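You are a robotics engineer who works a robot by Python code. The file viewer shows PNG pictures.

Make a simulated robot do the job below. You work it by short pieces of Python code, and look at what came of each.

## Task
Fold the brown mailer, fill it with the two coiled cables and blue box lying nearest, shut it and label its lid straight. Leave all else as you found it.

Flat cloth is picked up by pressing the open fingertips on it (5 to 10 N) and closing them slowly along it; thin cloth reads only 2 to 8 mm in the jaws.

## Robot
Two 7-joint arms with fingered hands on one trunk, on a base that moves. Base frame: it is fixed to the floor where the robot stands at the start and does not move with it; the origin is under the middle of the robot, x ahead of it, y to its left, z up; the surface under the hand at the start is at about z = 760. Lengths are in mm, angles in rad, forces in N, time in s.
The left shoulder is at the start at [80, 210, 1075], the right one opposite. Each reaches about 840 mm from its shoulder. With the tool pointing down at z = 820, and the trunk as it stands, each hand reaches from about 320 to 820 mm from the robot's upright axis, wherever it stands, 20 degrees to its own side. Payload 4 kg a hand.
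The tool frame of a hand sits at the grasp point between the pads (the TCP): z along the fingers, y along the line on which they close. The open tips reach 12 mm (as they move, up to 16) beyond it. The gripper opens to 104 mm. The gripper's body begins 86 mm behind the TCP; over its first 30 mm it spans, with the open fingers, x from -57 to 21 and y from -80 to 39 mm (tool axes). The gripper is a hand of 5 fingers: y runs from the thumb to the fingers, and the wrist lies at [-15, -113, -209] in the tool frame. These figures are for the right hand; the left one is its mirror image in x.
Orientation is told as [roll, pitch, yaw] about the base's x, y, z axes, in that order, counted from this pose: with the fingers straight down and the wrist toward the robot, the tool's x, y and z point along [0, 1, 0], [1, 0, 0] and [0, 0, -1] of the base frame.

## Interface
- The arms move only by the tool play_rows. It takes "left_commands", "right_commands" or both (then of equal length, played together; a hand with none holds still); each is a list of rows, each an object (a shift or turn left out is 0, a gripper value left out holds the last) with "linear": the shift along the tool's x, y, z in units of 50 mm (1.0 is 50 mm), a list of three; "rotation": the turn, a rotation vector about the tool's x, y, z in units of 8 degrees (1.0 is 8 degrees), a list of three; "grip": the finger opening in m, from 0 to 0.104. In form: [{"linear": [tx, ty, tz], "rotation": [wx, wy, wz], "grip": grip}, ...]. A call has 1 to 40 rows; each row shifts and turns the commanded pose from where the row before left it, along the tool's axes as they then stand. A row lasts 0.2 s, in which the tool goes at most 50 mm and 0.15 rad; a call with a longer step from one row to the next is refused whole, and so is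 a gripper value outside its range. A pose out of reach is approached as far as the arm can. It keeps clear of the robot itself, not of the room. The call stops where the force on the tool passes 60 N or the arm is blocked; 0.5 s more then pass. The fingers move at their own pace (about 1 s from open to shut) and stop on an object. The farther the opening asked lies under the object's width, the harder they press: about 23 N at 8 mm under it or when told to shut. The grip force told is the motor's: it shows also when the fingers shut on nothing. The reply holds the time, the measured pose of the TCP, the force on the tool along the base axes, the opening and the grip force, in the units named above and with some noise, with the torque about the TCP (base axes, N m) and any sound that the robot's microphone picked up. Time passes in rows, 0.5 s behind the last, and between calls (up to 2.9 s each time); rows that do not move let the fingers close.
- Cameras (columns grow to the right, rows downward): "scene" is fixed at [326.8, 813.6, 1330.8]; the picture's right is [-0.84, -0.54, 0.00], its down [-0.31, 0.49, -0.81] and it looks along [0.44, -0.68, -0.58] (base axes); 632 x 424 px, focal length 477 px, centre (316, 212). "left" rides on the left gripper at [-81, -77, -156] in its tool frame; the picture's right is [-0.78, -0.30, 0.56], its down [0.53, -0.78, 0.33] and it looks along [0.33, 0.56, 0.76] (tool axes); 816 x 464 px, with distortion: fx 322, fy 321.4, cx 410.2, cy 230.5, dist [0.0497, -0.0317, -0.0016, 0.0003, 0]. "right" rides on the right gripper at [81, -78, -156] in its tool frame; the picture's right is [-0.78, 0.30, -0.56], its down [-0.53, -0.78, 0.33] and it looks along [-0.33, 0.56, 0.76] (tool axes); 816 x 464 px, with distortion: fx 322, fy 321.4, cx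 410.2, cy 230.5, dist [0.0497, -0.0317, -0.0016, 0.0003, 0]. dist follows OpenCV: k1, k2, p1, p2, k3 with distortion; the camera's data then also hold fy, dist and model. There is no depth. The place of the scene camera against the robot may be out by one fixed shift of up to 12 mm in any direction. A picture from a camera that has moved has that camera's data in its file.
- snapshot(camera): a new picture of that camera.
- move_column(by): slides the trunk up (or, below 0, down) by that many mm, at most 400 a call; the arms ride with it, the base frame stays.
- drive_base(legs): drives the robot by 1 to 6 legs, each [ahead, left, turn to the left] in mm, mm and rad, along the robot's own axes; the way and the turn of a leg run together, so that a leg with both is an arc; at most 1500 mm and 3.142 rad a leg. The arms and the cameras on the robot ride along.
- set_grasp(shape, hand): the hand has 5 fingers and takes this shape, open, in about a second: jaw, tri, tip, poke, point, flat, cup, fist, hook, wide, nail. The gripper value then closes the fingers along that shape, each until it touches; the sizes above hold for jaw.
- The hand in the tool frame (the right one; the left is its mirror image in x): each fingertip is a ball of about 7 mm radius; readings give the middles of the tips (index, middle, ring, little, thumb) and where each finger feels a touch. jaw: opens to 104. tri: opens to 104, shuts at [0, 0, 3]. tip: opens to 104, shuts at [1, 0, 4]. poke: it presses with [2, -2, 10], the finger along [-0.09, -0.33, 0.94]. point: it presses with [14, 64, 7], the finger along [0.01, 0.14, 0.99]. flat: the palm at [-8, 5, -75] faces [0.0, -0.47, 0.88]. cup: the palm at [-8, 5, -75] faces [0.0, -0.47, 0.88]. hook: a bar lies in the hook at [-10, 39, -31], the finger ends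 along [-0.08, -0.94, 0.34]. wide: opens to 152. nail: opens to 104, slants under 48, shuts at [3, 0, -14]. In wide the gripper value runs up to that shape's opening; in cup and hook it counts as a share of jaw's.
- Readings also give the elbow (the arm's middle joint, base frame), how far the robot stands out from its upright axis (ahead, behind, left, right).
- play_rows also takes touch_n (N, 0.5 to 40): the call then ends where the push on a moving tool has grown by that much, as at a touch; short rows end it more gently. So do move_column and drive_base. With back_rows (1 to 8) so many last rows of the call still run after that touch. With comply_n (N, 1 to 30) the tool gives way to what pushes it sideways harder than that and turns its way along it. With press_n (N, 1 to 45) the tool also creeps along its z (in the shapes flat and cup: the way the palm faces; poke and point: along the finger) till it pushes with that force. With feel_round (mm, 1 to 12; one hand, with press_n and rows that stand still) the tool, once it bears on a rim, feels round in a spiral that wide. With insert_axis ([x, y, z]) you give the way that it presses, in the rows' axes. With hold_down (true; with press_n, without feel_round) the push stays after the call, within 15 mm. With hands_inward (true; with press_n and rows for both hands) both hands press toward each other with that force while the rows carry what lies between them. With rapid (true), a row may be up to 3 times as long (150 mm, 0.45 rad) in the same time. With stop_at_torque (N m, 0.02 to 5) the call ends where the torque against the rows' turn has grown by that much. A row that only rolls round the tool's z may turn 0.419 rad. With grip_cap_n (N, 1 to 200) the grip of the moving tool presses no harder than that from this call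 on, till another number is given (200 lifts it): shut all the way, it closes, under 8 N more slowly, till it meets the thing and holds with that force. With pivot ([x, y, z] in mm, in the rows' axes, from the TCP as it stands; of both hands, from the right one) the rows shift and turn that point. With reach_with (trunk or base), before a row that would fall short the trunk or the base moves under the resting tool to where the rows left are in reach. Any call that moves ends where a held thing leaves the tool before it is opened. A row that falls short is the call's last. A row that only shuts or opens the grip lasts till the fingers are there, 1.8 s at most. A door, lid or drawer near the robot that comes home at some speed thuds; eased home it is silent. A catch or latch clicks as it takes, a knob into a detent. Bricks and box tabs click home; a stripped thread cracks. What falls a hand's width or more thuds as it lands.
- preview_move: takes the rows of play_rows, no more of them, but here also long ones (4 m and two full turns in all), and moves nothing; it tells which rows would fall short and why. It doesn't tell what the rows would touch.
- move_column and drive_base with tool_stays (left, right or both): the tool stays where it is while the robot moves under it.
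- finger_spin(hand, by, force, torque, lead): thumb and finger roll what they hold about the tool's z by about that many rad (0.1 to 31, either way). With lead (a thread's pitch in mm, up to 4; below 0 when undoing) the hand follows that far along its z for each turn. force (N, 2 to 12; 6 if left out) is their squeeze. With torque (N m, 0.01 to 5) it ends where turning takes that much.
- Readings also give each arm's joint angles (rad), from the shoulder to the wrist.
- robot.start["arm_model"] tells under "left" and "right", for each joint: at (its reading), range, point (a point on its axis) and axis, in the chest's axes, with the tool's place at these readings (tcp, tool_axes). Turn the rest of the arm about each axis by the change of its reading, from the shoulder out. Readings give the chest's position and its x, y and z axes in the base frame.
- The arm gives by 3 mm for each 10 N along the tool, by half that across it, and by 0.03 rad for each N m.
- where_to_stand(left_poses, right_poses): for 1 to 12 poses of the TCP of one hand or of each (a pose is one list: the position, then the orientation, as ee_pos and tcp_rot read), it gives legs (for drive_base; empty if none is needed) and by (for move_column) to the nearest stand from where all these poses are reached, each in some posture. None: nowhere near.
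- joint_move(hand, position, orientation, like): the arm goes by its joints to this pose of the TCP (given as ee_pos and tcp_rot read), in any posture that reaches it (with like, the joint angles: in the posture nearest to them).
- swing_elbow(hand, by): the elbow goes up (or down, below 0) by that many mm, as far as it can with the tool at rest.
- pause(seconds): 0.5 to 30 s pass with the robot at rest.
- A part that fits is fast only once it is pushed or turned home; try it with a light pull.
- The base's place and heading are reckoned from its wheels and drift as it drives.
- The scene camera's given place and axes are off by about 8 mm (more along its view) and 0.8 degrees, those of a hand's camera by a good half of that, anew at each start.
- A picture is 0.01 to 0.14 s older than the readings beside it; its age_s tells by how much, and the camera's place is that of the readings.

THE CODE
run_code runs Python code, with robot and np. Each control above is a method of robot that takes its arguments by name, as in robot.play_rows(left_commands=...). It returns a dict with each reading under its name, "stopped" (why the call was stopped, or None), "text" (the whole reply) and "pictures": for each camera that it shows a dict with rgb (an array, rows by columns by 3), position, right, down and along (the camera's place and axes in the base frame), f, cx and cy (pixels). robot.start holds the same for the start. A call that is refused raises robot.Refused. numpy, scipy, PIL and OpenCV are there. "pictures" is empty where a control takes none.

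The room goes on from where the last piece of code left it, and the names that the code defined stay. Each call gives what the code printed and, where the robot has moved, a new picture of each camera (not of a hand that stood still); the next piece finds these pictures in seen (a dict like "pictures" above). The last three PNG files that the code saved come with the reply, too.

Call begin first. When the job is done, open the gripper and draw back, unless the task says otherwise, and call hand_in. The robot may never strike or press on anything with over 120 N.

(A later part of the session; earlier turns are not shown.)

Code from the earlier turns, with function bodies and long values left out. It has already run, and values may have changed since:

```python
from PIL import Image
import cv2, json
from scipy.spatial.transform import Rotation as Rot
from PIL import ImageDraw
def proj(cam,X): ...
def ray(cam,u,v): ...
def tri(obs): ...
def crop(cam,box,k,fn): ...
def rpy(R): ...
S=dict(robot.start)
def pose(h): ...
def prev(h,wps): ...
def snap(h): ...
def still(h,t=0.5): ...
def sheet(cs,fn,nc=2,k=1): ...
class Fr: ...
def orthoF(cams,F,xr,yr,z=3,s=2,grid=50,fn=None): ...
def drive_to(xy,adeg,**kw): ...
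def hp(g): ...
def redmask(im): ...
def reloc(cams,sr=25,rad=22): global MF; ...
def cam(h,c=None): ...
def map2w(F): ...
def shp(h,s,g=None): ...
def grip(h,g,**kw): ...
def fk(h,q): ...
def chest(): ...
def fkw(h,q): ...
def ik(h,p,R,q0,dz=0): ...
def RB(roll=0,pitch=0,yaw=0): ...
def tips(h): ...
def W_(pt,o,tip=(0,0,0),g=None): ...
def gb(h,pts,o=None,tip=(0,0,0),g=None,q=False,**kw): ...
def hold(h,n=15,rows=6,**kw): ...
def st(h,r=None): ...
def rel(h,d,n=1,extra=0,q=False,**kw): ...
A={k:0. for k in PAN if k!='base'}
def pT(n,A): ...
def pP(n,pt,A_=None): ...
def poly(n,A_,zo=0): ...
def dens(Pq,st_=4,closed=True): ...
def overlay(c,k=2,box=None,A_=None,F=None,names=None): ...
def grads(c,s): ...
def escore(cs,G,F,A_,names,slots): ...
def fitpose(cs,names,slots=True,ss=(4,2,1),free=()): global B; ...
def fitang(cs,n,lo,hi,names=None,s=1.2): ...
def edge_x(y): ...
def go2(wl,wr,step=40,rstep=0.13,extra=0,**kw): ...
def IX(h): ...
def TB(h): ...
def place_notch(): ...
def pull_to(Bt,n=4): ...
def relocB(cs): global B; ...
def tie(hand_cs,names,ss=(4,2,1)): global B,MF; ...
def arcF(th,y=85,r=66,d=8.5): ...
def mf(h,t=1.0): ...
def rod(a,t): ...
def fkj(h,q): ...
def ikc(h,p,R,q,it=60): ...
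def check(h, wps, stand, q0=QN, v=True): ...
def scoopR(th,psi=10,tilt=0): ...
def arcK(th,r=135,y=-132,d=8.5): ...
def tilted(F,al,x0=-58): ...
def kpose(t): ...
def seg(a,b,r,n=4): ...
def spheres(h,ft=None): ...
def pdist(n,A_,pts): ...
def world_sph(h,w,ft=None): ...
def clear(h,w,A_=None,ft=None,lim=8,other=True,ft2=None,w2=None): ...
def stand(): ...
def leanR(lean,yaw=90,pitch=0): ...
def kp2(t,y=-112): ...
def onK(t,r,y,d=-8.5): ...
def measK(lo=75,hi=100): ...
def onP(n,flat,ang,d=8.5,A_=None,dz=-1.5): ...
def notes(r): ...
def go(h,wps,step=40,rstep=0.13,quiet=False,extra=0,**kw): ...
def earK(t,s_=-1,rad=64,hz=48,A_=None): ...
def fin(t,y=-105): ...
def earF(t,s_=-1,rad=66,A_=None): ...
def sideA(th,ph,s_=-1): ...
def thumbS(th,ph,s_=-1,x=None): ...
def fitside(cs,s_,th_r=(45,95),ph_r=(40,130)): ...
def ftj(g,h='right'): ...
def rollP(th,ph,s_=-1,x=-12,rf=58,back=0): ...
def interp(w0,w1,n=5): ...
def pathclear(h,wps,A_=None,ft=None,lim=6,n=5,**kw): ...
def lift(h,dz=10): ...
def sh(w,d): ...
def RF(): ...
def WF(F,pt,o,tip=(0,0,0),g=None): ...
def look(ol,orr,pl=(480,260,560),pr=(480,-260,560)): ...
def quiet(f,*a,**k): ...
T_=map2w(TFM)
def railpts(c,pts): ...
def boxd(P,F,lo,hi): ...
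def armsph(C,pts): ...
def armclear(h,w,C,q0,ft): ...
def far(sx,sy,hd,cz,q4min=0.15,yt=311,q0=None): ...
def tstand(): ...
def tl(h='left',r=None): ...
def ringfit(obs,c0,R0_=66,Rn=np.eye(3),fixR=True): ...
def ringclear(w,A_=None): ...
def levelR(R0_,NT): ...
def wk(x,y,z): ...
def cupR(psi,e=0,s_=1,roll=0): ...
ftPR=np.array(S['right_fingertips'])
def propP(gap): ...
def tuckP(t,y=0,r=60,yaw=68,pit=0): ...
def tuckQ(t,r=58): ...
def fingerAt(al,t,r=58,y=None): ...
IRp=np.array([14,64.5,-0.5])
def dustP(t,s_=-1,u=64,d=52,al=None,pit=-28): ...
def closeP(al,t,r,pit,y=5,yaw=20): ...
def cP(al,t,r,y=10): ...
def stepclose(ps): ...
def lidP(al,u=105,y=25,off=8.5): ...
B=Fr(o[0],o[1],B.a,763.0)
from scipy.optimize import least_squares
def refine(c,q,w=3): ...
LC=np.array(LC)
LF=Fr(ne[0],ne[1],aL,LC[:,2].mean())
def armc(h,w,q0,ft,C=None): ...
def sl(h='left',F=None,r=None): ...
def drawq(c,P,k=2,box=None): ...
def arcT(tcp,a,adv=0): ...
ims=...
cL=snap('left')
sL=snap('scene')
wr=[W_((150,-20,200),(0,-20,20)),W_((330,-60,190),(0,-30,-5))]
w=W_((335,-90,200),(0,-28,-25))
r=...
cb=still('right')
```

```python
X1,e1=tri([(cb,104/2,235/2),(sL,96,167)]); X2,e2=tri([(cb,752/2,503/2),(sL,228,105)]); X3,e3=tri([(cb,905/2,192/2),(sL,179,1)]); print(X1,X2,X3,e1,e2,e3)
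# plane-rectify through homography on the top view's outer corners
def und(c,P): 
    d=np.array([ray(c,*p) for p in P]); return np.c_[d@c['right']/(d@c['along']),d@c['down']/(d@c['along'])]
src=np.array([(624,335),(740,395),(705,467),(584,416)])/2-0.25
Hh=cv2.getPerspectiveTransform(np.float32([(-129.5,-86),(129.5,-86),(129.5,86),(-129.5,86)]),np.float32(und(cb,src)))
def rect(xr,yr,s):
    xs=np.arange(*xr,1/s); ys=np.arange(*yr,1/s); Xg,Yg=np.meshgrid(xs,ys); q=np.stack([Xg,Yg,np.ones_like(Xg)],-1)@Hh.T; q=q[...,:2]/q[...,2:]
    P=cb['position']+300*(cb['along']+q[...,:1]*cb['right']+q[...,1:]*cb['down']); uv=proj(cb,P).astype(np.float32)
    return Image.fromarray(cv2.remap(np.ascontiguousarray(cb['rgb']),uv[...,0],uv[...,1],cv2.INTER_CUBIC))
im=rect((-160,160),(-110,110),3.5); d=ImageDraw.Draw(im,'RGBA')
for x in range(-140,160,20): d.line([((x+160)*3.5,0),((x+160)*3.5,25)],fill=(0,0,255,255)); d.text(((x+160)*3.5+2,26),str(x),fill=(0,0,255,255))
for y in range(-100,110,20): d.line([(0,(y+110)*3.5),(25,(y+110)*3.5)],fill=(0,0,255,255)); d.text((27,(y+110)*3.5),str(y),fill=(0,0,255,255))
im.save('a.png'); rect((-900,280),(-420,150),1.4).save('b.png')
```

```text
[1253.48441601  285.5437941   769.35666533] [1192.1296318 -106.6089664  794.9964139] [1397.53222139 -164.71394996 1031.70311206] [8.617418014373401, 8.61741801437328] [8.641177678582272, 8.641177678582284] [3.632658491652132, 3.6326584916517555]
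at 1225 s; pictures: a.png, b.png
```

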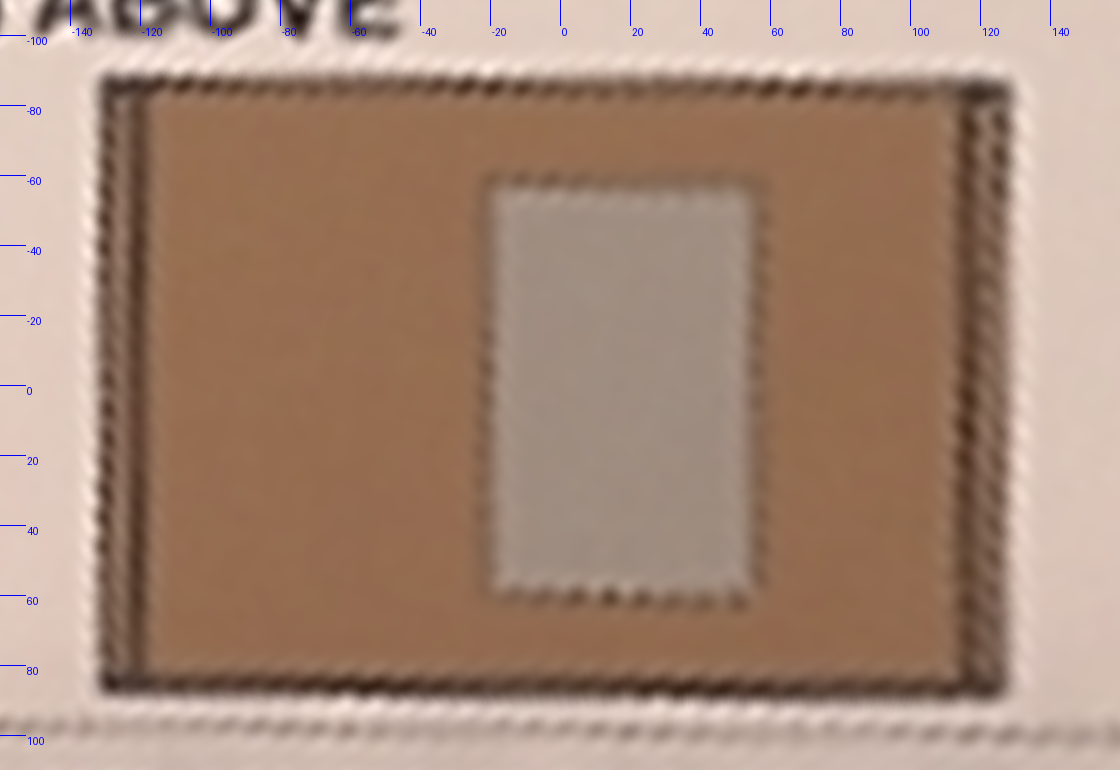

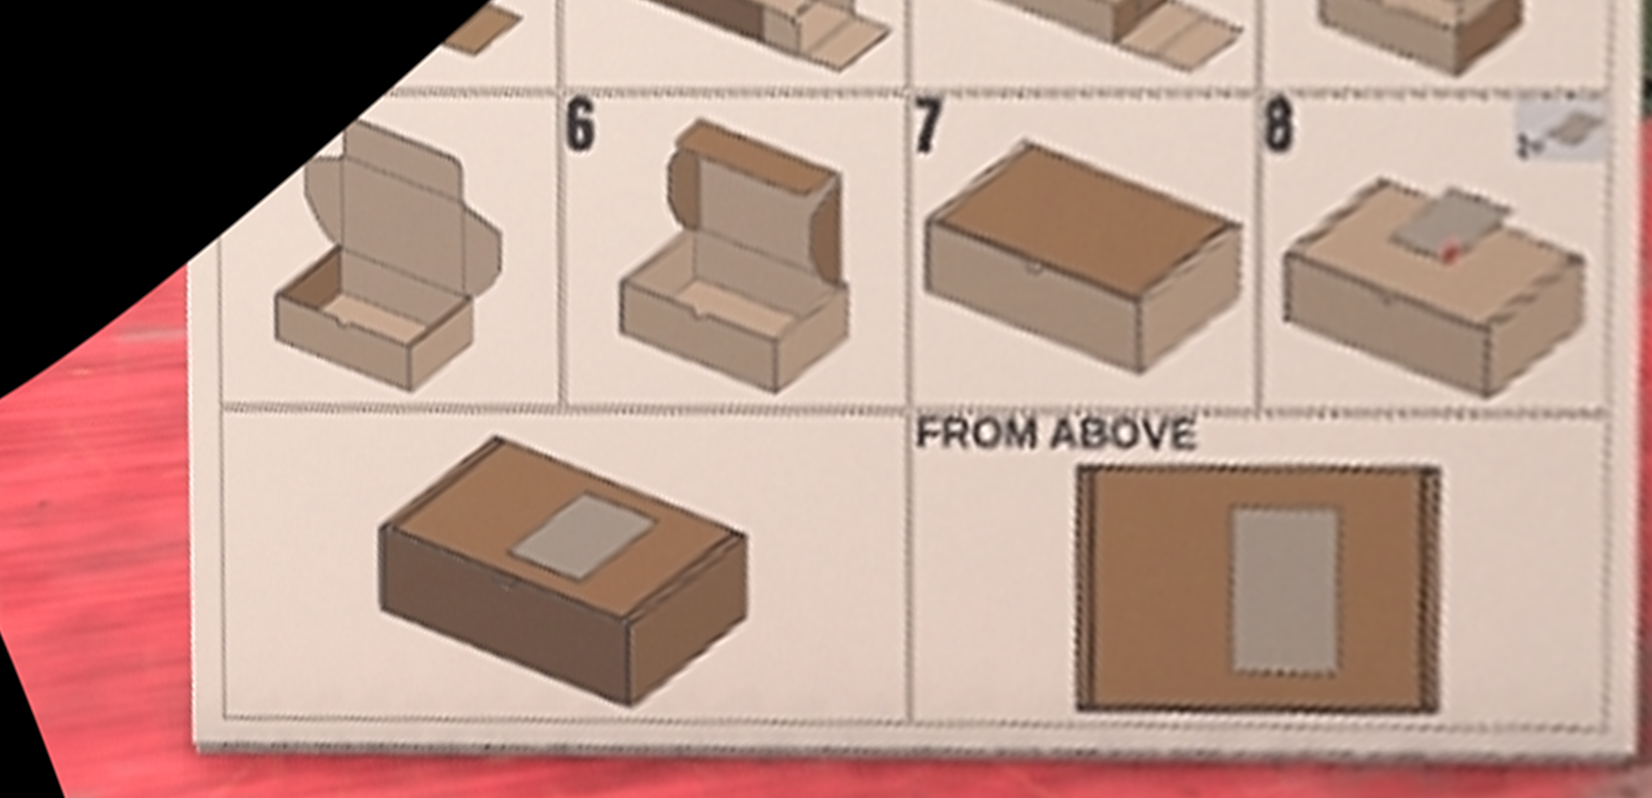

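```python
r=go('right',[W_((150,-60,220),(0,-15,20)),W_((0,-90,240),(0,0,70))]); st('right',r)
ftL=np.array(S['left_fingertips'])
wL1=W_((-36,-19.5,125),(0,-67.5,0)); wL2=W_((-40,-19.5,102),(0,-67.5,0)); wL3=W_((-110,-19.5,110),(0,-62,0))
wR1=W_((45,-19.5,86),(0,0,85),IRp); wR2=W_((-45,-19.5,86),(0,0,75),IRp)
for sx,sy,sa in [(-488,-14,0.3),(-560,-100,0),(-580,-170,0),(-600,-220,0),(-560,-250,10),(-540,-200,-10)]:
    C=Fr(*B.w([sx,sy,0])[:2],B.a+sa,1111); print('stand',sx,sy,sa,T_.l(B.w([sx,sy,0])).round())
    q=np.array(S['left_joint angles'])
    for w in (wL1,wL2,wL3):
        o=armc('left',w,q,ftL,C); q=o[0]; print('  L',*o[1:])
    q=np.array(S['right_joint angles'])
    for w in (wR1,wR2):
        o=armc('right',w,q,ftPR,C); q=o[0]; print('  R',*o[1:3])
print(clear('right',wR1,None,ftPR,lim=5,ft2=ftL,w2=wL2))
```

```text
R tcp [ -1.3 -89.  239.9] rpy [-0.2 -0.2 70.3] F [-0.4 -0.2 -0.1] g 95.9 0.0 idx [  7.1 -24.4 240.2] thb [ -7.9 -54.4 266.9]
stand -488 -14 0.3 [-351.  119.    0.]
  L err 2 m 0.00 [ 1.13 -1.11 -0.89  1.78  2.09 -0.74 -3.  ] table 98 wrist box 18 thb elbow [-409.   92.  227.]
  L err 2 m 0.00 [ 1.15 -1.1  -0.84  1.71  2.1  -0.81 -3.  ] table 77 thb box -5 thb elbow [-403.   89.  224.]
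  L err 30 m 0.00 [ 0.91 -1.15 -0.73  1.9   2.19 -0.78 -3.  ] table 91 thb box 23 thbT elbow [-456.  125.  240.]
  R err 0 m 0.70 [ 0.53  1.23 -1.26  1.21  1.64 -1.31 -0.91]
  R err 0 m 0.81 [ 0.81  1.17 -1.43  1.76  1.46 -1.18 -0.45]
stand -560 -100 0 [-433.   41.    0.]
  L err 0 m 0.39 [ 1.29 -0.76 -1.05  1.79  1.95 -0.5  -2.59] table 98 wrist box 18 thb elbow [-430.   49.  138.]
  L err 0 m 0.36 [ 1.31 -0.78 -0.99  1.73  1.99 -0.59 -2.64] table 77 thb box -5 thb elbow [-428.   43.  142.]
  L err 0 m 0.24 [ 0.99 -0.91 -0.78  1.97  1.98 -0.51 -2.62] table 91 thb box 23 thbT elbow [-499.   59.  176.]
  R err 0 m 0.62 [ 0.07  1.29 -1.01  0.66  1.51 -1.33 -1.05]
  R err 0 m 0.83 [ 0.4   1.18 -1.28  1.38  1.4  -1.18 -0.46]
stand -580 -170 0 [-460.  -26.    0.]
  L err 0 m 0.55 [ 1.31 -0.49 -1.06  1.8   1.9  -0.41 -2.29] table 98 wrist box 18 thb elbow [-430.   39.   88.]
  L err 0 m 0.53 [ 1.34 -0.53 -1.    1.74  1.95 -0.51 -2.37] table 77 thb box -5 thb elbow [-430.   26.   95.]
  L err 0 m 0.49 [ 0.94 -0.66 -0.66  2.01  1.83 -0.43 -2.21] table 91 thb box 23 thbT elbow [-502.   35.  121.]
  R err 0 m 0.18 [-0.24  1.4  -0.75  0.22  1.32 -1.28 -1.19]
  R err 0 m 0.84 [ 0.14  1.19 -1.17  1.17  1.32 -1.17 -0.44]
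stand -600 -220 0 [-485.  -74.    0.]
  L err 0 m 0.55 [ 1.32 -0.24 -1.09  1.76  1.99 -0.32 -2.16] table 98 wrist box 18 thb elbow [-430.   55.   60.]
  L err 0 m 0.51 [ 1.36 -0.31 -1.05  1.7   2.03 -0.43 -2.25] table 77 thb box -5 thb elbow [-433.   36.   65.]
  L err 0 m 0.59 [ 0.88 -0.46 -0.55  1.97  1.73 -0.4  -1.94] table 91 thb box 23 thbT elbow [-500.   30.   87.]
  R err 200 m 0.00 [-0.42  1.55 -0.65  0.03  1.29 -1.2  -1.29]
  R err 0 m 0.84 [-0.07  1.21 -1.04  0.93  1.25 -1.17 -0.5 ]
stand -560 -250 10 [-449. -108.    0.]
  L err 0 m 0.71 [ 1.16 -0.23 -1.04  1.76  1.91 -0.36 -2.05] table 98 wrist box 18 thb elbow [-427.   39.   58.]
  L err 0 m 0.64 [ 1.23 -0.29 -1.02  1.7   1.95 -0.47 -2.16] table 77 thb box -5 thb elbow [-428.   17.   64.]
  L err 0 m 0.59 [ 0.74 -0.45 -0.51  1.98  1.68 -0.48 -1.86] table 91 thb box 23 thbT elbow [-492.    7.   85.]
  R err 0 m 0.54 [-0.05  1.29 -0.92  0.57  1.36 -1.22 -0.88]
  R err 0 m 0.87 [ 0.2   1.18 -1.22  1.27  1.2  -1.13 -0.2 ]
stand -540 -200 -10 [-424.  -60.    0.]
  L err 0 m 0.57 [ 1.11 -0.57 -0.52  1.99  1.93 -0.57 -2.16] table 98 wrist box 18 thb elbow [-417.   -5.  105.]
  L err 0 m 0.56 [ 1.16 -0.59 -0.51  1.92  1.98 -0.66 -2.24] table 77 thb box -5 thb elbow [-414.  -16.  109.]
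  L err 0 m 0.33 [ 0.99 -0.82 -0.25  2.14  1.93 -0.71 -2.15] table 91 thb box 23 thbT elbow [-472.  -29.  159.]
  R err 43 m 0.00 [-0.57  1.51 -0.65  0.03  1.27 -1.21 -1.28]
  R err 0 m 0.85 [-0.16  1.19 -1.11  1.08  1.26 -1.16 -0.41]
{'idxT-lid': -2}
at 1229 s; pictures: scene, right
```

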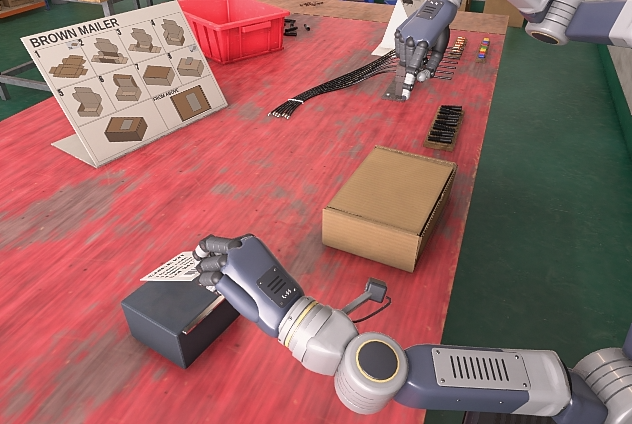

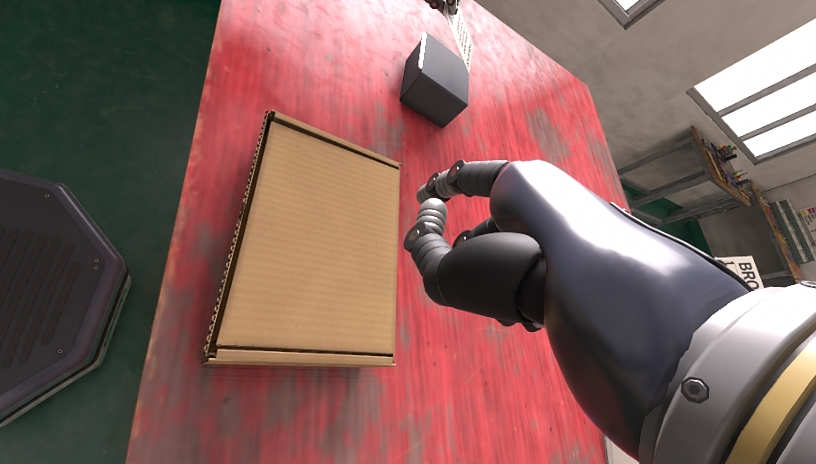

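```python
wR1=W_((45,-19.5,86),(0,0,75),IRp); wR2=W_((-45,-19.5,86),(0,0,70),IRp)
for sx,sy,sa in [(-560,-250,12),(-550,-320,20),(-520,-380,25),(-500,-420,30),(-560,-330,25)]:
    C=Fr(*B.w([sx,sy,0])[:2],B.a+sa,1111); ts=T_.l(B.w([sx,sy,0])); print('stand',sx,sy,sa,ts.round())
    q=np.array(S['left_joint angles'])
    for w in (wL1,wL3):
        o=armc('left',w,q,ftL,C); q=o[0]; print('  L',*o[1:3],'elbow dist',np.linalg.norm(o[-1][:2]-ts[:2]).round(),o[-1])
    q=np.array(S['right_joint angles'])
    for w in (wR1,wR2):
        o=armc('right',w,q,ftPR,C); q=o[0]; print('  R',*o[1:3],o[-1])
```

```text
stand -560 -250 12 [-449. -108.    0.]
  L err 0 m 0.65 [ 1.21 -0.21 -1.14  1.74  1.93 -0.35 -2.07] elbow dist 153.0 [-428.   44.   57.]
  L err 0 m 0.61 [ 0.73 -0.42 -0.55  1.96  1.67 -0.46 -1.84] elbow dist 129.0 [-494.   13.   82.]
  R err 0 m 0.82 [ 0.1   1.23 -1.05  0.86  1.28 -1.14 -0.52] [ -71. -329.  240.]
  R err 0 m 0.88 [ 0.27  1.17 -1.26  1.37  1.12 -1.13 -0.02] [ -84. -375.  226.]
stand -550 -320 20 [-447. -178.    0.]
  L err 0 m 0.81 [ 0.27  0.05 -0.3   1.63  2.05 -0.34 -1.98] elbow dist 225.0 [-427.   46.   48.]
  L err 0 m 0.71 [ 0.52 -0.21 -0.37  1.86  1.64 -0.52 -1.64] elbow dist 175.0 [-483.   -7.   58.]
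  R err 0 m 0.85 [ 0.14  1.23 -1.06  0.89  1.21 -1.11 -0.38] [ -42. -355.  239.]
  R err 0 m 0.88 [ 0.25  1.17 -1.26  1.35  1.03 -1.13  0.12] [ -47. -389.  227.]
stand -520 -380 25 [-424. -241.    0.]
  L err 0 m 0.93 [ 0.34  0.1  -0.28  1.58  1.93 -0.51 -1.81] elbow dist 235.0 [-411.   -7.   48.]
  L err 0 m 0.77 [ 0.54 -0.11 -0.27  1.8   1.64 -0.71 -1.57] elbow dist 189.0 [-455.  -55.   52.]
  R err 0 m 0.90 [ 0.13  1.22 -1.08  0.93  1.13 -1.09 -0.22] [  -5. -378.  238.]
  R err 0 m 0.87 [ 0.19  1.18 -1.26  1.33  0.94 -1.14  0.27] [  -7. -398.  229.]
stand -500 -420 30 [-408. -283.    0.]
  L err 0 m 0.98 [ 0.22  0.17 -0.12  1.5   1.88 -0.63 -1.75] elbow dist 244.0 [-396.  -40.   50.]
  L err 0 m 0.86 [ 0.37 -0.01 -0.09  1.71  1.66 -0.8  -1.54] elbow dist 209.0 [-438.  -76.   49.]
  R err 0 m 0.92 [ 0.15  1.22 -1.1   0.97  1.08 -1.09 -0.11] [  22. -392.  236.]
  R err 0 m 0.86 [ 0.18  1.19 -1.26  1.33  0.89 -1.15  0.38] [  21. -401.  230.]
stand -560 -330 25 [-458. -187.    0.]
  L err 0 m 0.94 [-0.44  0.16  0.38  1.52  1.92 -0.4  -1.91] elbow dist 215.0 [-422.   25.   49.]
  L err 0 m 0.79 [-0.28 -0.08  0.25  1.77  1.7  -0.4  -1.62] elbow dist 219.0 [-494.   29.   51.]
  R err 0 m 0.89 [ 0.25  1.22 -1.07  0.92  1.21 -1.12 -0.36] [ -37. -358.  237.]
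  R err 0 m 0.88 [ 0.36  1.17 -1.27  1.38  1.03 -1.13  0.14] [ -43. -390.  227.]
at 1229 s; pictures: none, as the robot has not moved
```

```python
r=go('left',[WF(LF,(0,0,150),(0,-62,0))],step=12,rstep=0.04); sl(r=r)
r=gb('right',[(-20,-60,270)])
tg=B.w([-540,-360,0])
r=drive_to(tg[:2],B.a+25); print(stand(),tstand()); st('left',r); st('right')
cl=snap('left'); cr=snap('right')
```

```text
tcp [ -0.4   0.8 150.7] [ -0.  -62.1  -0.1] idx [  3.8  -6.9 152.4] mid [  5.4  10.1 153. ] thb [ -1.4   1.7 143.2] F [-0.6  0.2 -0.2] 0.0 4.5 [[-7.8, -1.5, 3.3], [9.4, 0.0, 2.7], None, None, [-0.2, -1.3, 3.2]] None
R tcp [-19.7 -62.3 268.7] rpy [-0.3 -0.3 70.3] F [ 0.1  0.1 -0.1] g 95.9 0.1 idx [-11.3   2.3 269.1] thb [-26.3 -27.7 295.8]
[98.4, -308.3, 0.526] None
(np.float64(-534.9097535428872), np.float64(-357.3980044614559), np.float64(24.537580023881304), 1110.7) (array([-438. , -220.9]), np.float64(18.2), 1110.7)
L tcp [-168.2  259.4  224.1] rpy [ -0.2 -62.1  17.8] F [-0.4  0.3 -0.1] g 0.0 4.9 idx [-160.3  252.2  225.8] thb [-168.6  259.7  216.9]
  > left_touch: [[-8.2, -0.6, 3.1], [9.2, -0.2, 2.7], -, -, [0.5, -1.5, 3.1]]
R tcp [ -84.5 -208.4  268.2] rpy [-0.5 -0.2 94.6] F [0.4 0.1 0.4] g 95.9 0.0 idx [-103.5 -146.2  268.4] thb [-104.9 -179.7  295.1]
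at 1236 s; pictures: scene, right, left
```

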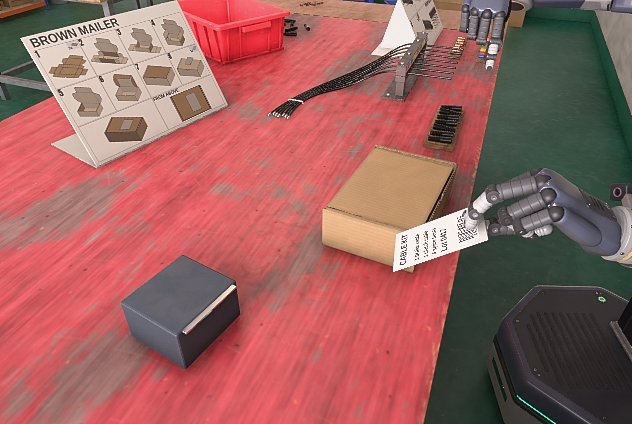

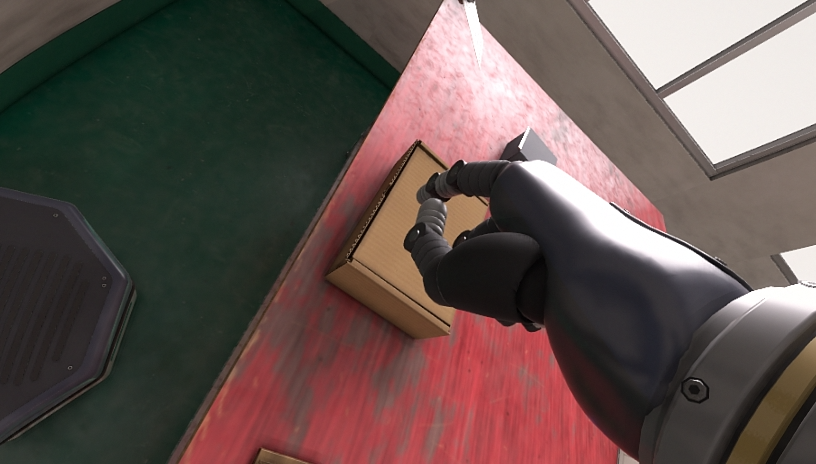

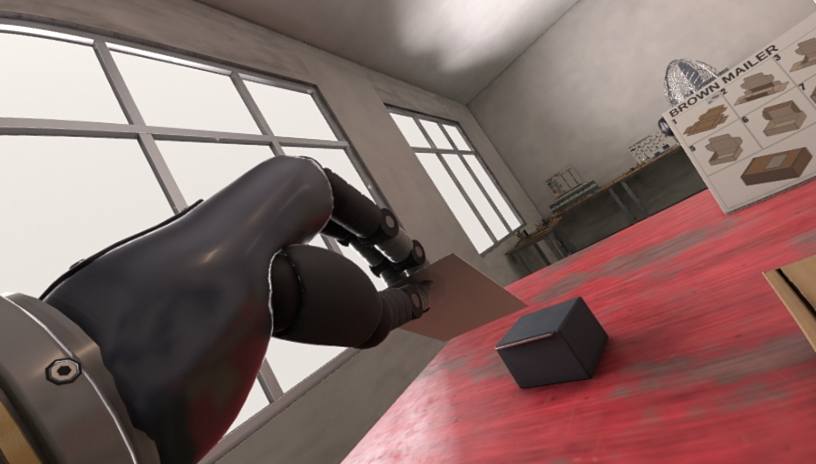

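```python
r=go('right',[W_((30,-70,200),(0,5,65))]); st('right',r)
cr=still('right'); cl=snap('left')
A.update(lid=92,F=88)
NB=['F','K','lid','SL','bL','SR','bR']
print(B); overlay(cr,2,(100,0,620,464),names=NB).save('a.png')
orthoF(cr,B,(-120,120),(-160,160),z=77,s=3,grid=20,fn='b.png')
```

```text
R tcp [ 29.  -72.5 201.3] rpy [ 0.2  4.9 64.8] F [-0.1  0.3 -1. ] g 95.9 0.0 idx [ 43.4  -9.2 196.1] thb [ 26.8 -35.4 225.7]
Fr(597.2,103.6,5.60,763.0)
at 1238 s; pictures: scene, right, a.png, b.png
```

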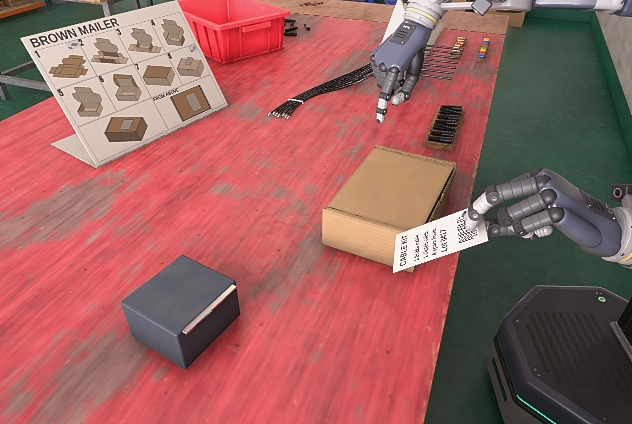

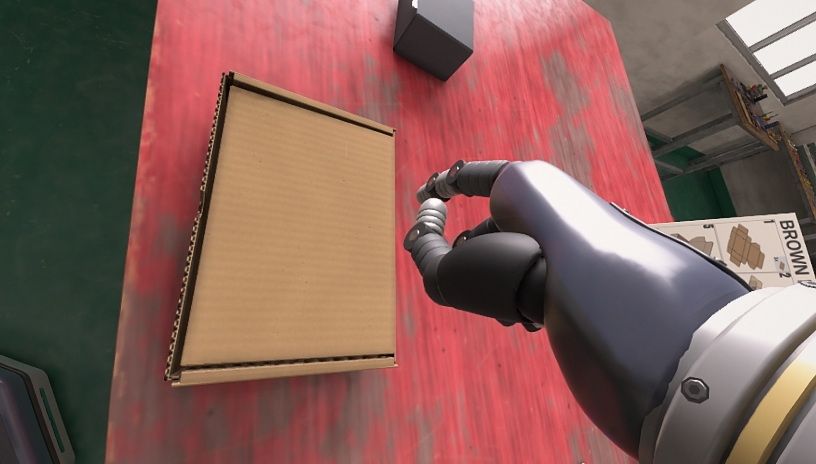

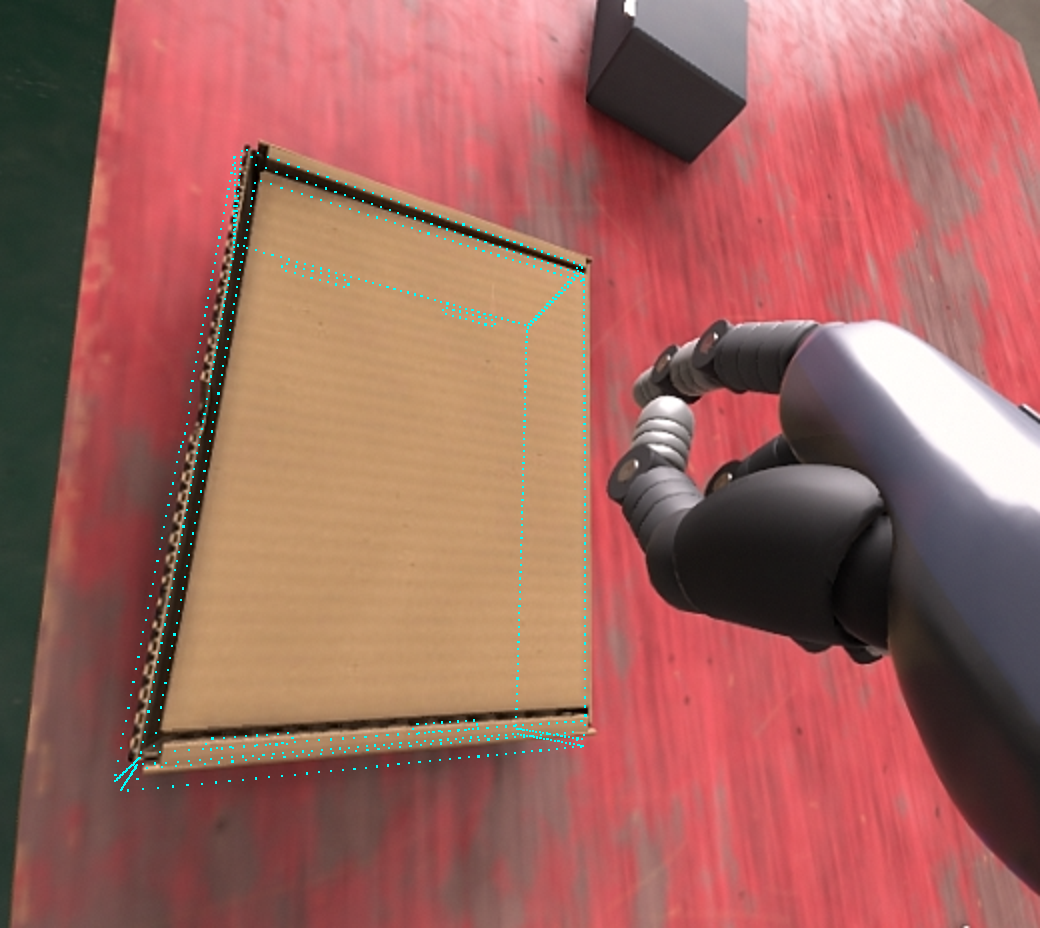

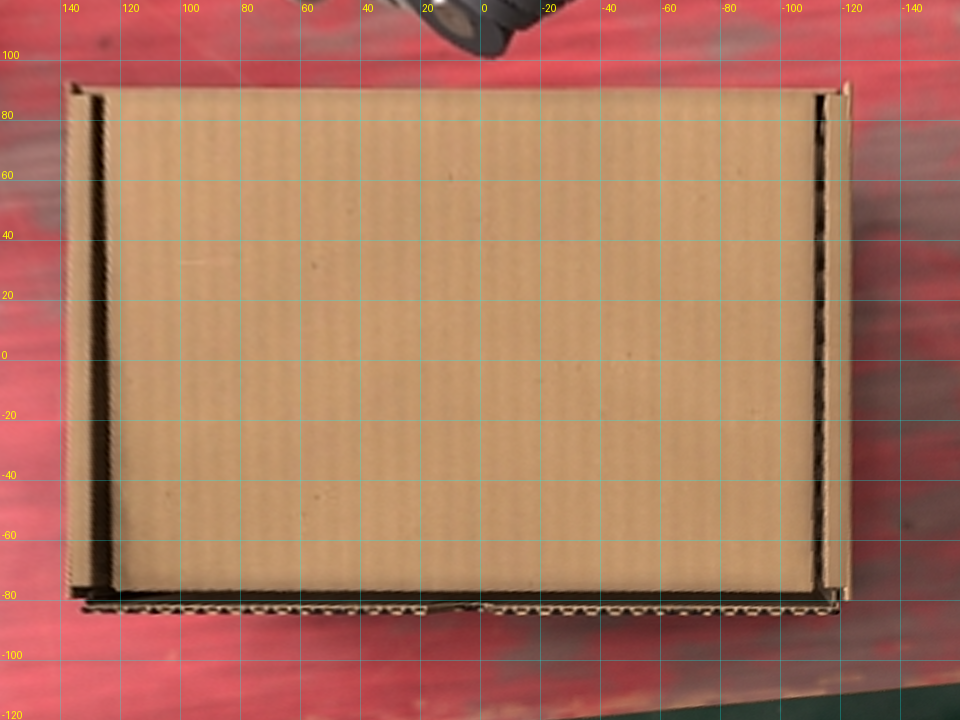

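```python
o=B.w([4.7,6.3,0]); B=Fr(o[0],o[1],B.a,763.0)
r=go('right',[W_((60,-90,250),(0,5,65))]); 
wl=[W_((-120,100,200),(0,-65,8)),W_((-37,-19.5,175),(0,-70,0)),W_((-37,-19.5,145),(0,-70,0))]
pathclear('left',wl,ft=ftL,lim=20,ft2=ftPR)
r=prev('left',wl)
if 'every row' in r['text']:
    r=go('left',wl,step=25,rstep=0.06); st('left',r); print(np.round(S['left_joint angles'],2),T_.l(S['left_elbow']).round())
cl=still('left'); cr=snap('right'); sL=snap('scene')
crop(cr,(150,60,480,400),3,'a.png'); crop(cl,(350,180,750,464),3,'b.png')
```

```text
0 {}
1 {}
2 {}
every row is in reach
left fingertips at the last pose, as now bent (base frame): [[573.0, 79.0, 911.0], [570.0, 96.0, 912.0], [503.0, 106.0, 925.0], [496.0, 117.0, 926.0], [567.0, 87.0, 901.0]]
L tcp [-36.5 -18.6 145.2] rpy [  0.5 -70.   -0.2] F [-0.7 -0.8  1. ] g 0.0 4.6 idx [-30.8 -28.5 148.8] thb [-36.3 -18.  137.2]
  > left_touch: [[-8.2, -0.3, 3.7], [8.7, -0.3, 3.0], -, -, [0.7, -2.1, 2.1]]
[ 0.7   0.18 -0.78  1.6   2.16 -0.36 -1.96] [-419.   44.   48.]
at 1243 s; pictures: scene, right, left, a.png, b.png
```

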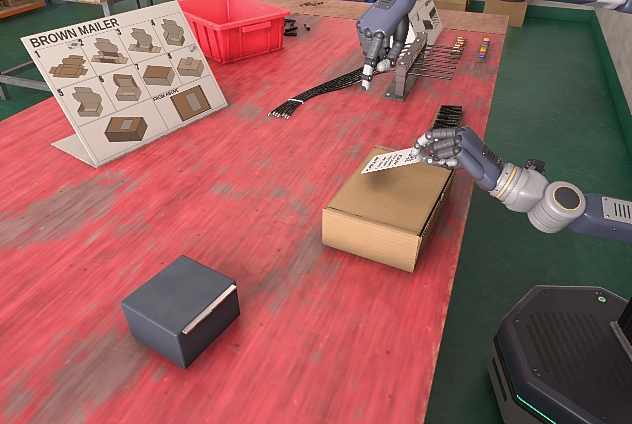

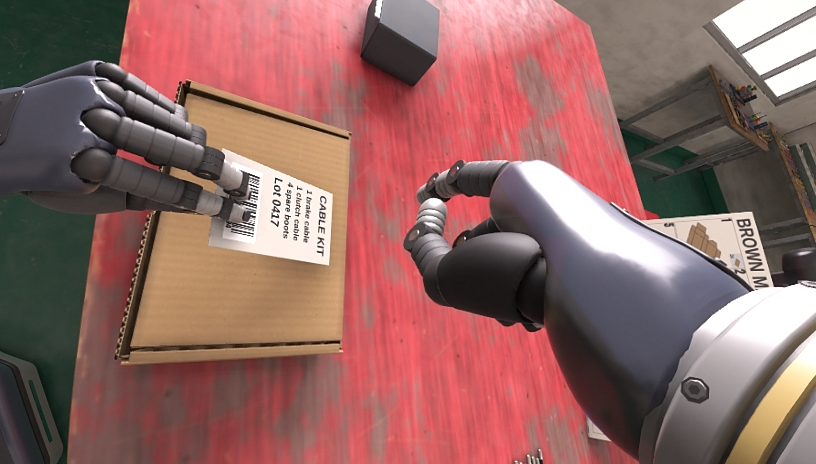

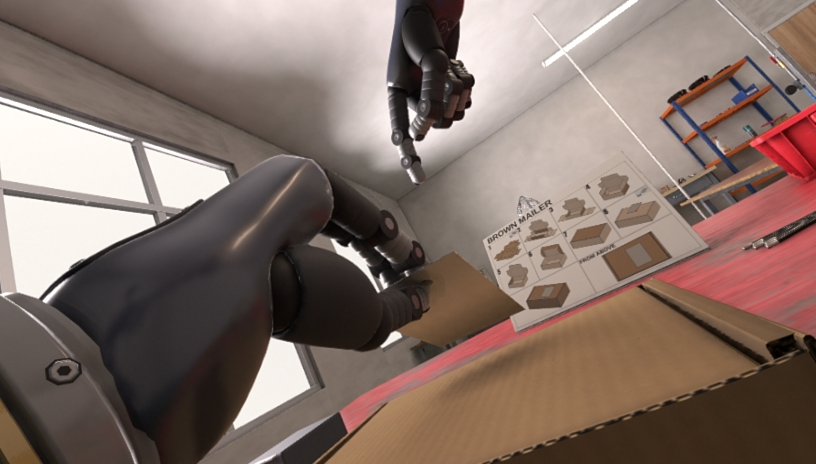

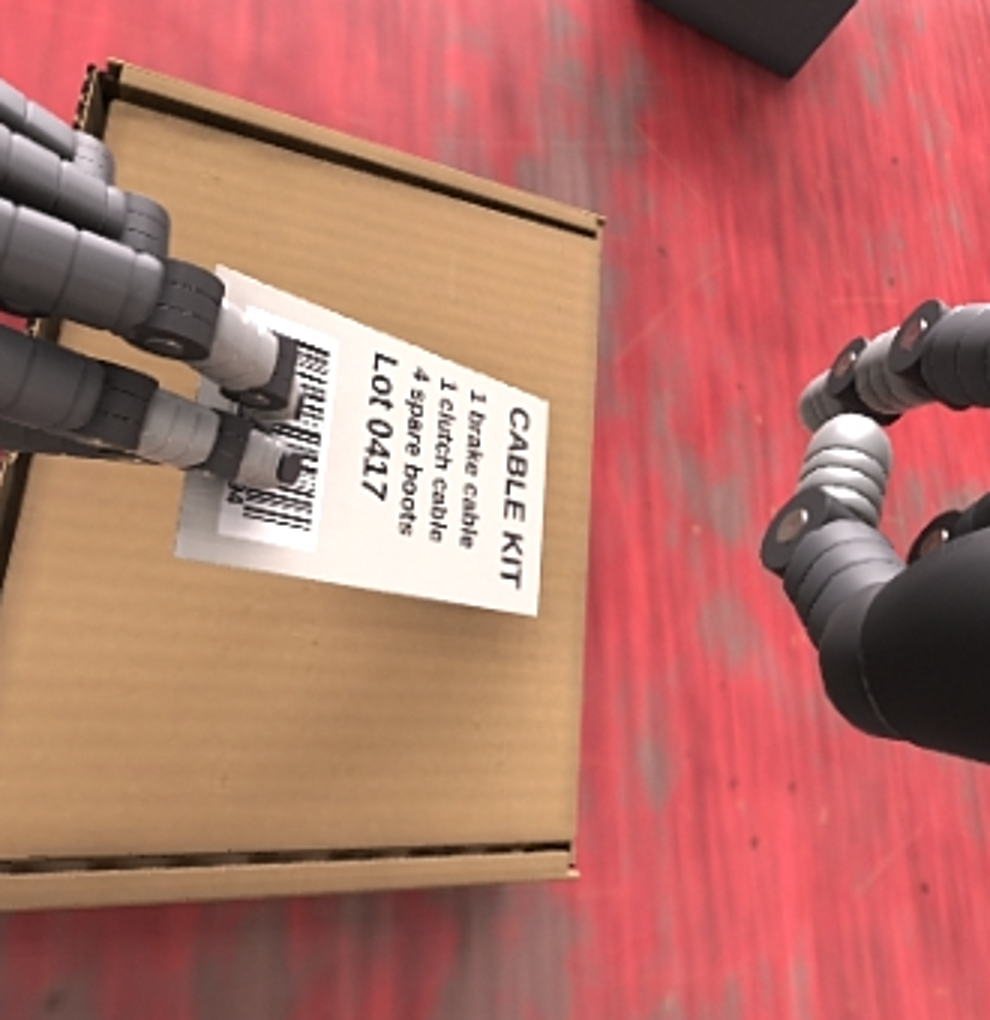

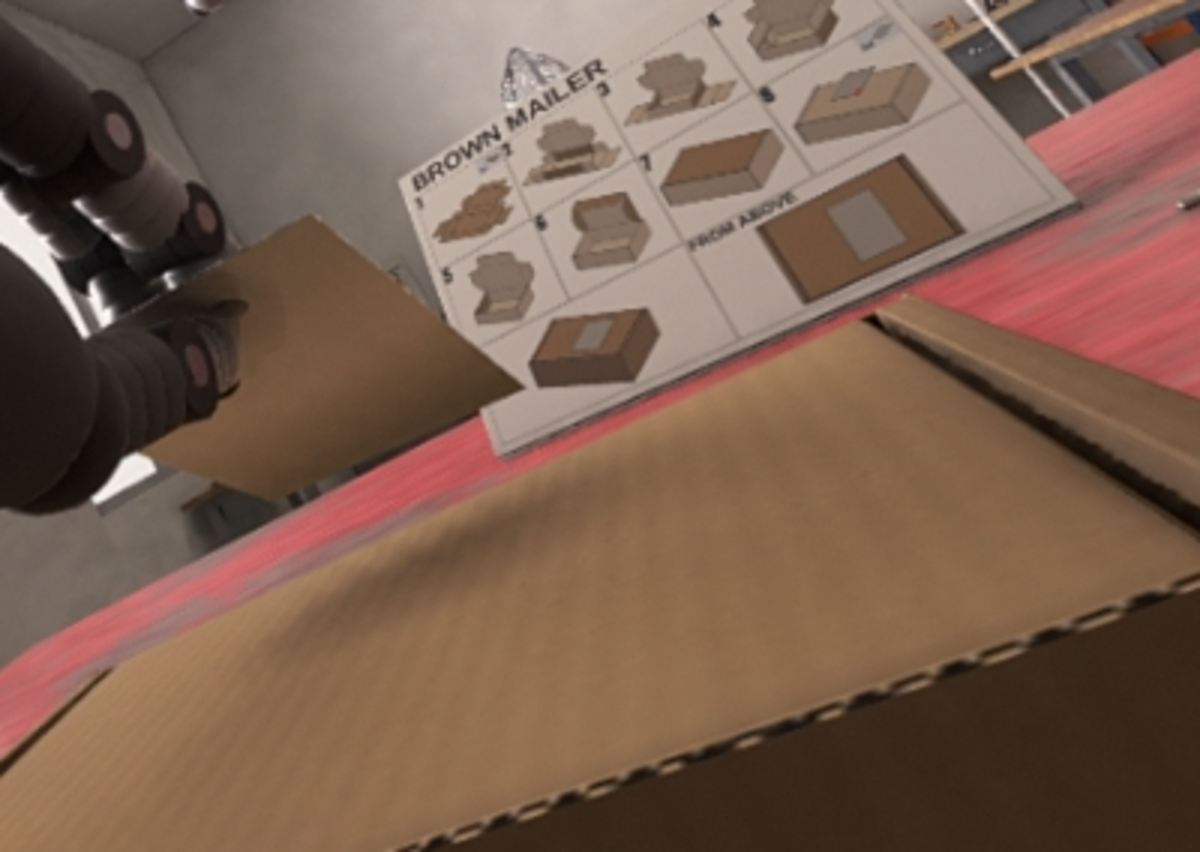

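```python
LM=np.array([(58.25,38.8,0),(58.25,-38.8,0),(-58.25,-38.8,0),(-58.25,38.8,0)])
def fitlab(obs,x0=(0,-20,125,0,22,0)):
    def P(x): return B.w(Rot.from_euler('xyz',x[3:],degrees=True).apply(LM)+x[:3])
    def res(x): return np.concatenate([proj(c,P(x)[k])-np.array(uv) for c,k,uv in obs])
    s=least_squares(res,x0); print('centre',s.x[:3].round(1),'rpy',s.x[3:].round(2),'rms',np.sqrt((s.fun**2).mean()).round(2)); print(B.l(P(s.x)).round(1).tolist()); return s.x
qr=np.array([(549,402),(536,617),(175,556),(216,264)])/3+[150,60]-0.33
try: qr2=refine(cr,qr,2.5); print((qr2-qr).round(1))
except Exception as e: print(e); qr2=qr
ql={0:np.array((272,502))/3+[350,180]-.33,1:np.array((526,386))/3+[350,180]-.33,2:np.array((312,214))/3+[350,180]-.33}
fitlab([(cr,k,qr2[k]) for k in range(4)])
xl=fitlab([(cr,k,qr2[k]) for k in range(4)]+[(cl,k,v) for k,v in ql.items()])
for k in ql: X,e=tri([(cr,*qr2[k]),(cl,*ql[k])]); print(k,B.l(X).round(1),np.round(e,1))
orthoF(cr,B,(-120,120),(-160,160),z=79,s=3,grid=20,fn='b.png')
```

```text
[[-0.1 -0.1]
 [ 0.3 -0.3]
 [-0.7 -0.1]
 [ 2.9  0.9]]
centre [  9.6  -9.5 117. ] rpy [ 4.1  25.49  2.06] rms 0.51
[[62.0, 31.1, 94.5], [62.4, -46.3, 89.5], [-42.7, -50.1, 139.6], [-43.1, 27.3, 144.6]]
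centre [  8.9 -13.3 125.8] rpy [ 2.91 27.01  2.19] rms 1.22
[[60.2, 27.4, 101.1], [61.3, -50.1, 97.6], [-42.4, -54.0, 150.5], [-43.6, 23.5, 154.0]]
0 [ 59.   27.9 101.5] [0.3 0.3]
1 [ 60.4 -50.1  98.3] [1.7 1.7]
2 [-42.7 -53.6 150.5] [0.9 0.9]
at 1243 s; pictures: b.png
```

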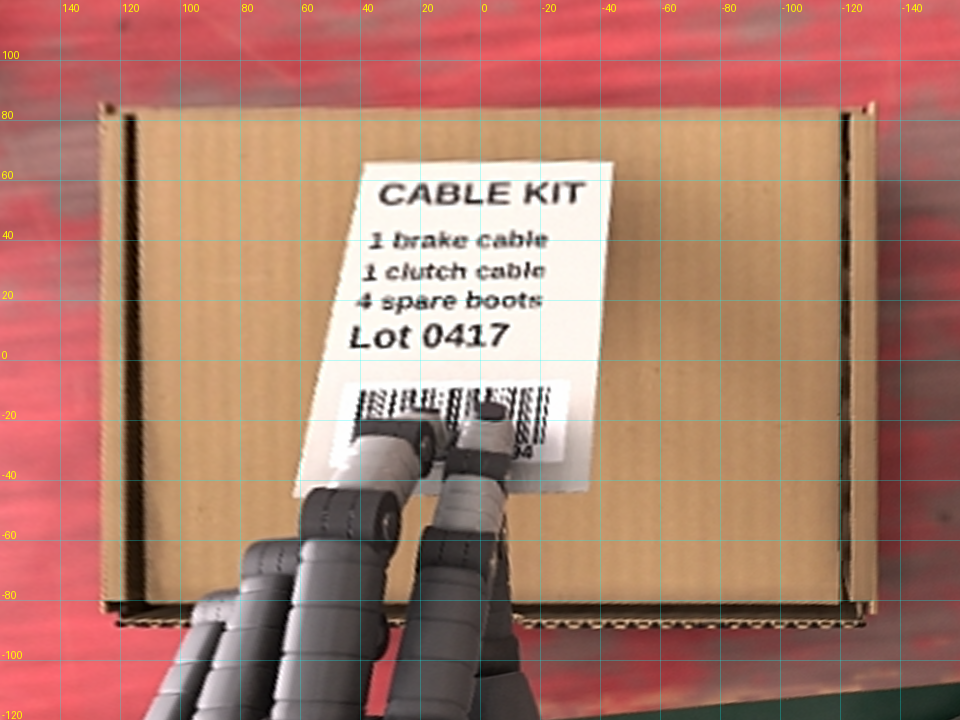

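```python
def labmove(x,far,tilt,yaw=0):
    Rl=B.R@Rot.from_euler('xyz',x[3:],degrees=True).as_matrix(); pf=B.w(x[:3])+Rl@[58.25,0,0]
    Rd=B.R@Rot.from_euler('xyz',[0,tilt,yaw],degrees=True).as_matrix(); D=Rd@Rl.T; p,R=pose('left')
    return (B.w(far)+D@(p-pf),D@R,None)
w=labmove(xl,(56.5,-20.5,88),24); print(B.l(w[0]).round(1),np.degrees(rpy(B.R.T@w[1])).round(1)); print(armc('left',w,np.array(S['left_joint angles']),ftL)[1:])
r=go('left',[w],step=4,rstep=0.02); st('left',r)
r=go('right',[W_((50,-70,190),(0,5,65))]); 
cl=still('left'); cr=snap('right')
crop(cr,(170,60,500,400),3,'a.png'); crop(cl,(350,180,750,464),3,'b.png')
```

```text
[-43.2 -24.3 129. ] [ -8.1 -72.8   6.9]
('err 0 m 0.74', array([-0.33,  0.12,  0.39,  1.51,  2.12, -0.56, -2.02]), 'table', 87, 'wrist', 'box', 19, 'thb', 'elbow', array([-412.,   -4.,   45.]))
L tcp [-43.  -25.7 128.4] rpy [ -7.7 -72.9   6.4] F [ 0.2  0.3 -0.3] g 0.0 5.2 idx [-37.6 -35.6 132.8] thb [-42.2 -25.5 120.4]
  > left_touch: [[-8.1, -0.6, 3.9], [8.4, 0.2, 2.7], -, -, [1.0, -1.1, 2.7]]
at 1245 s; pictures: scene, right, left, a.png, b.png
```

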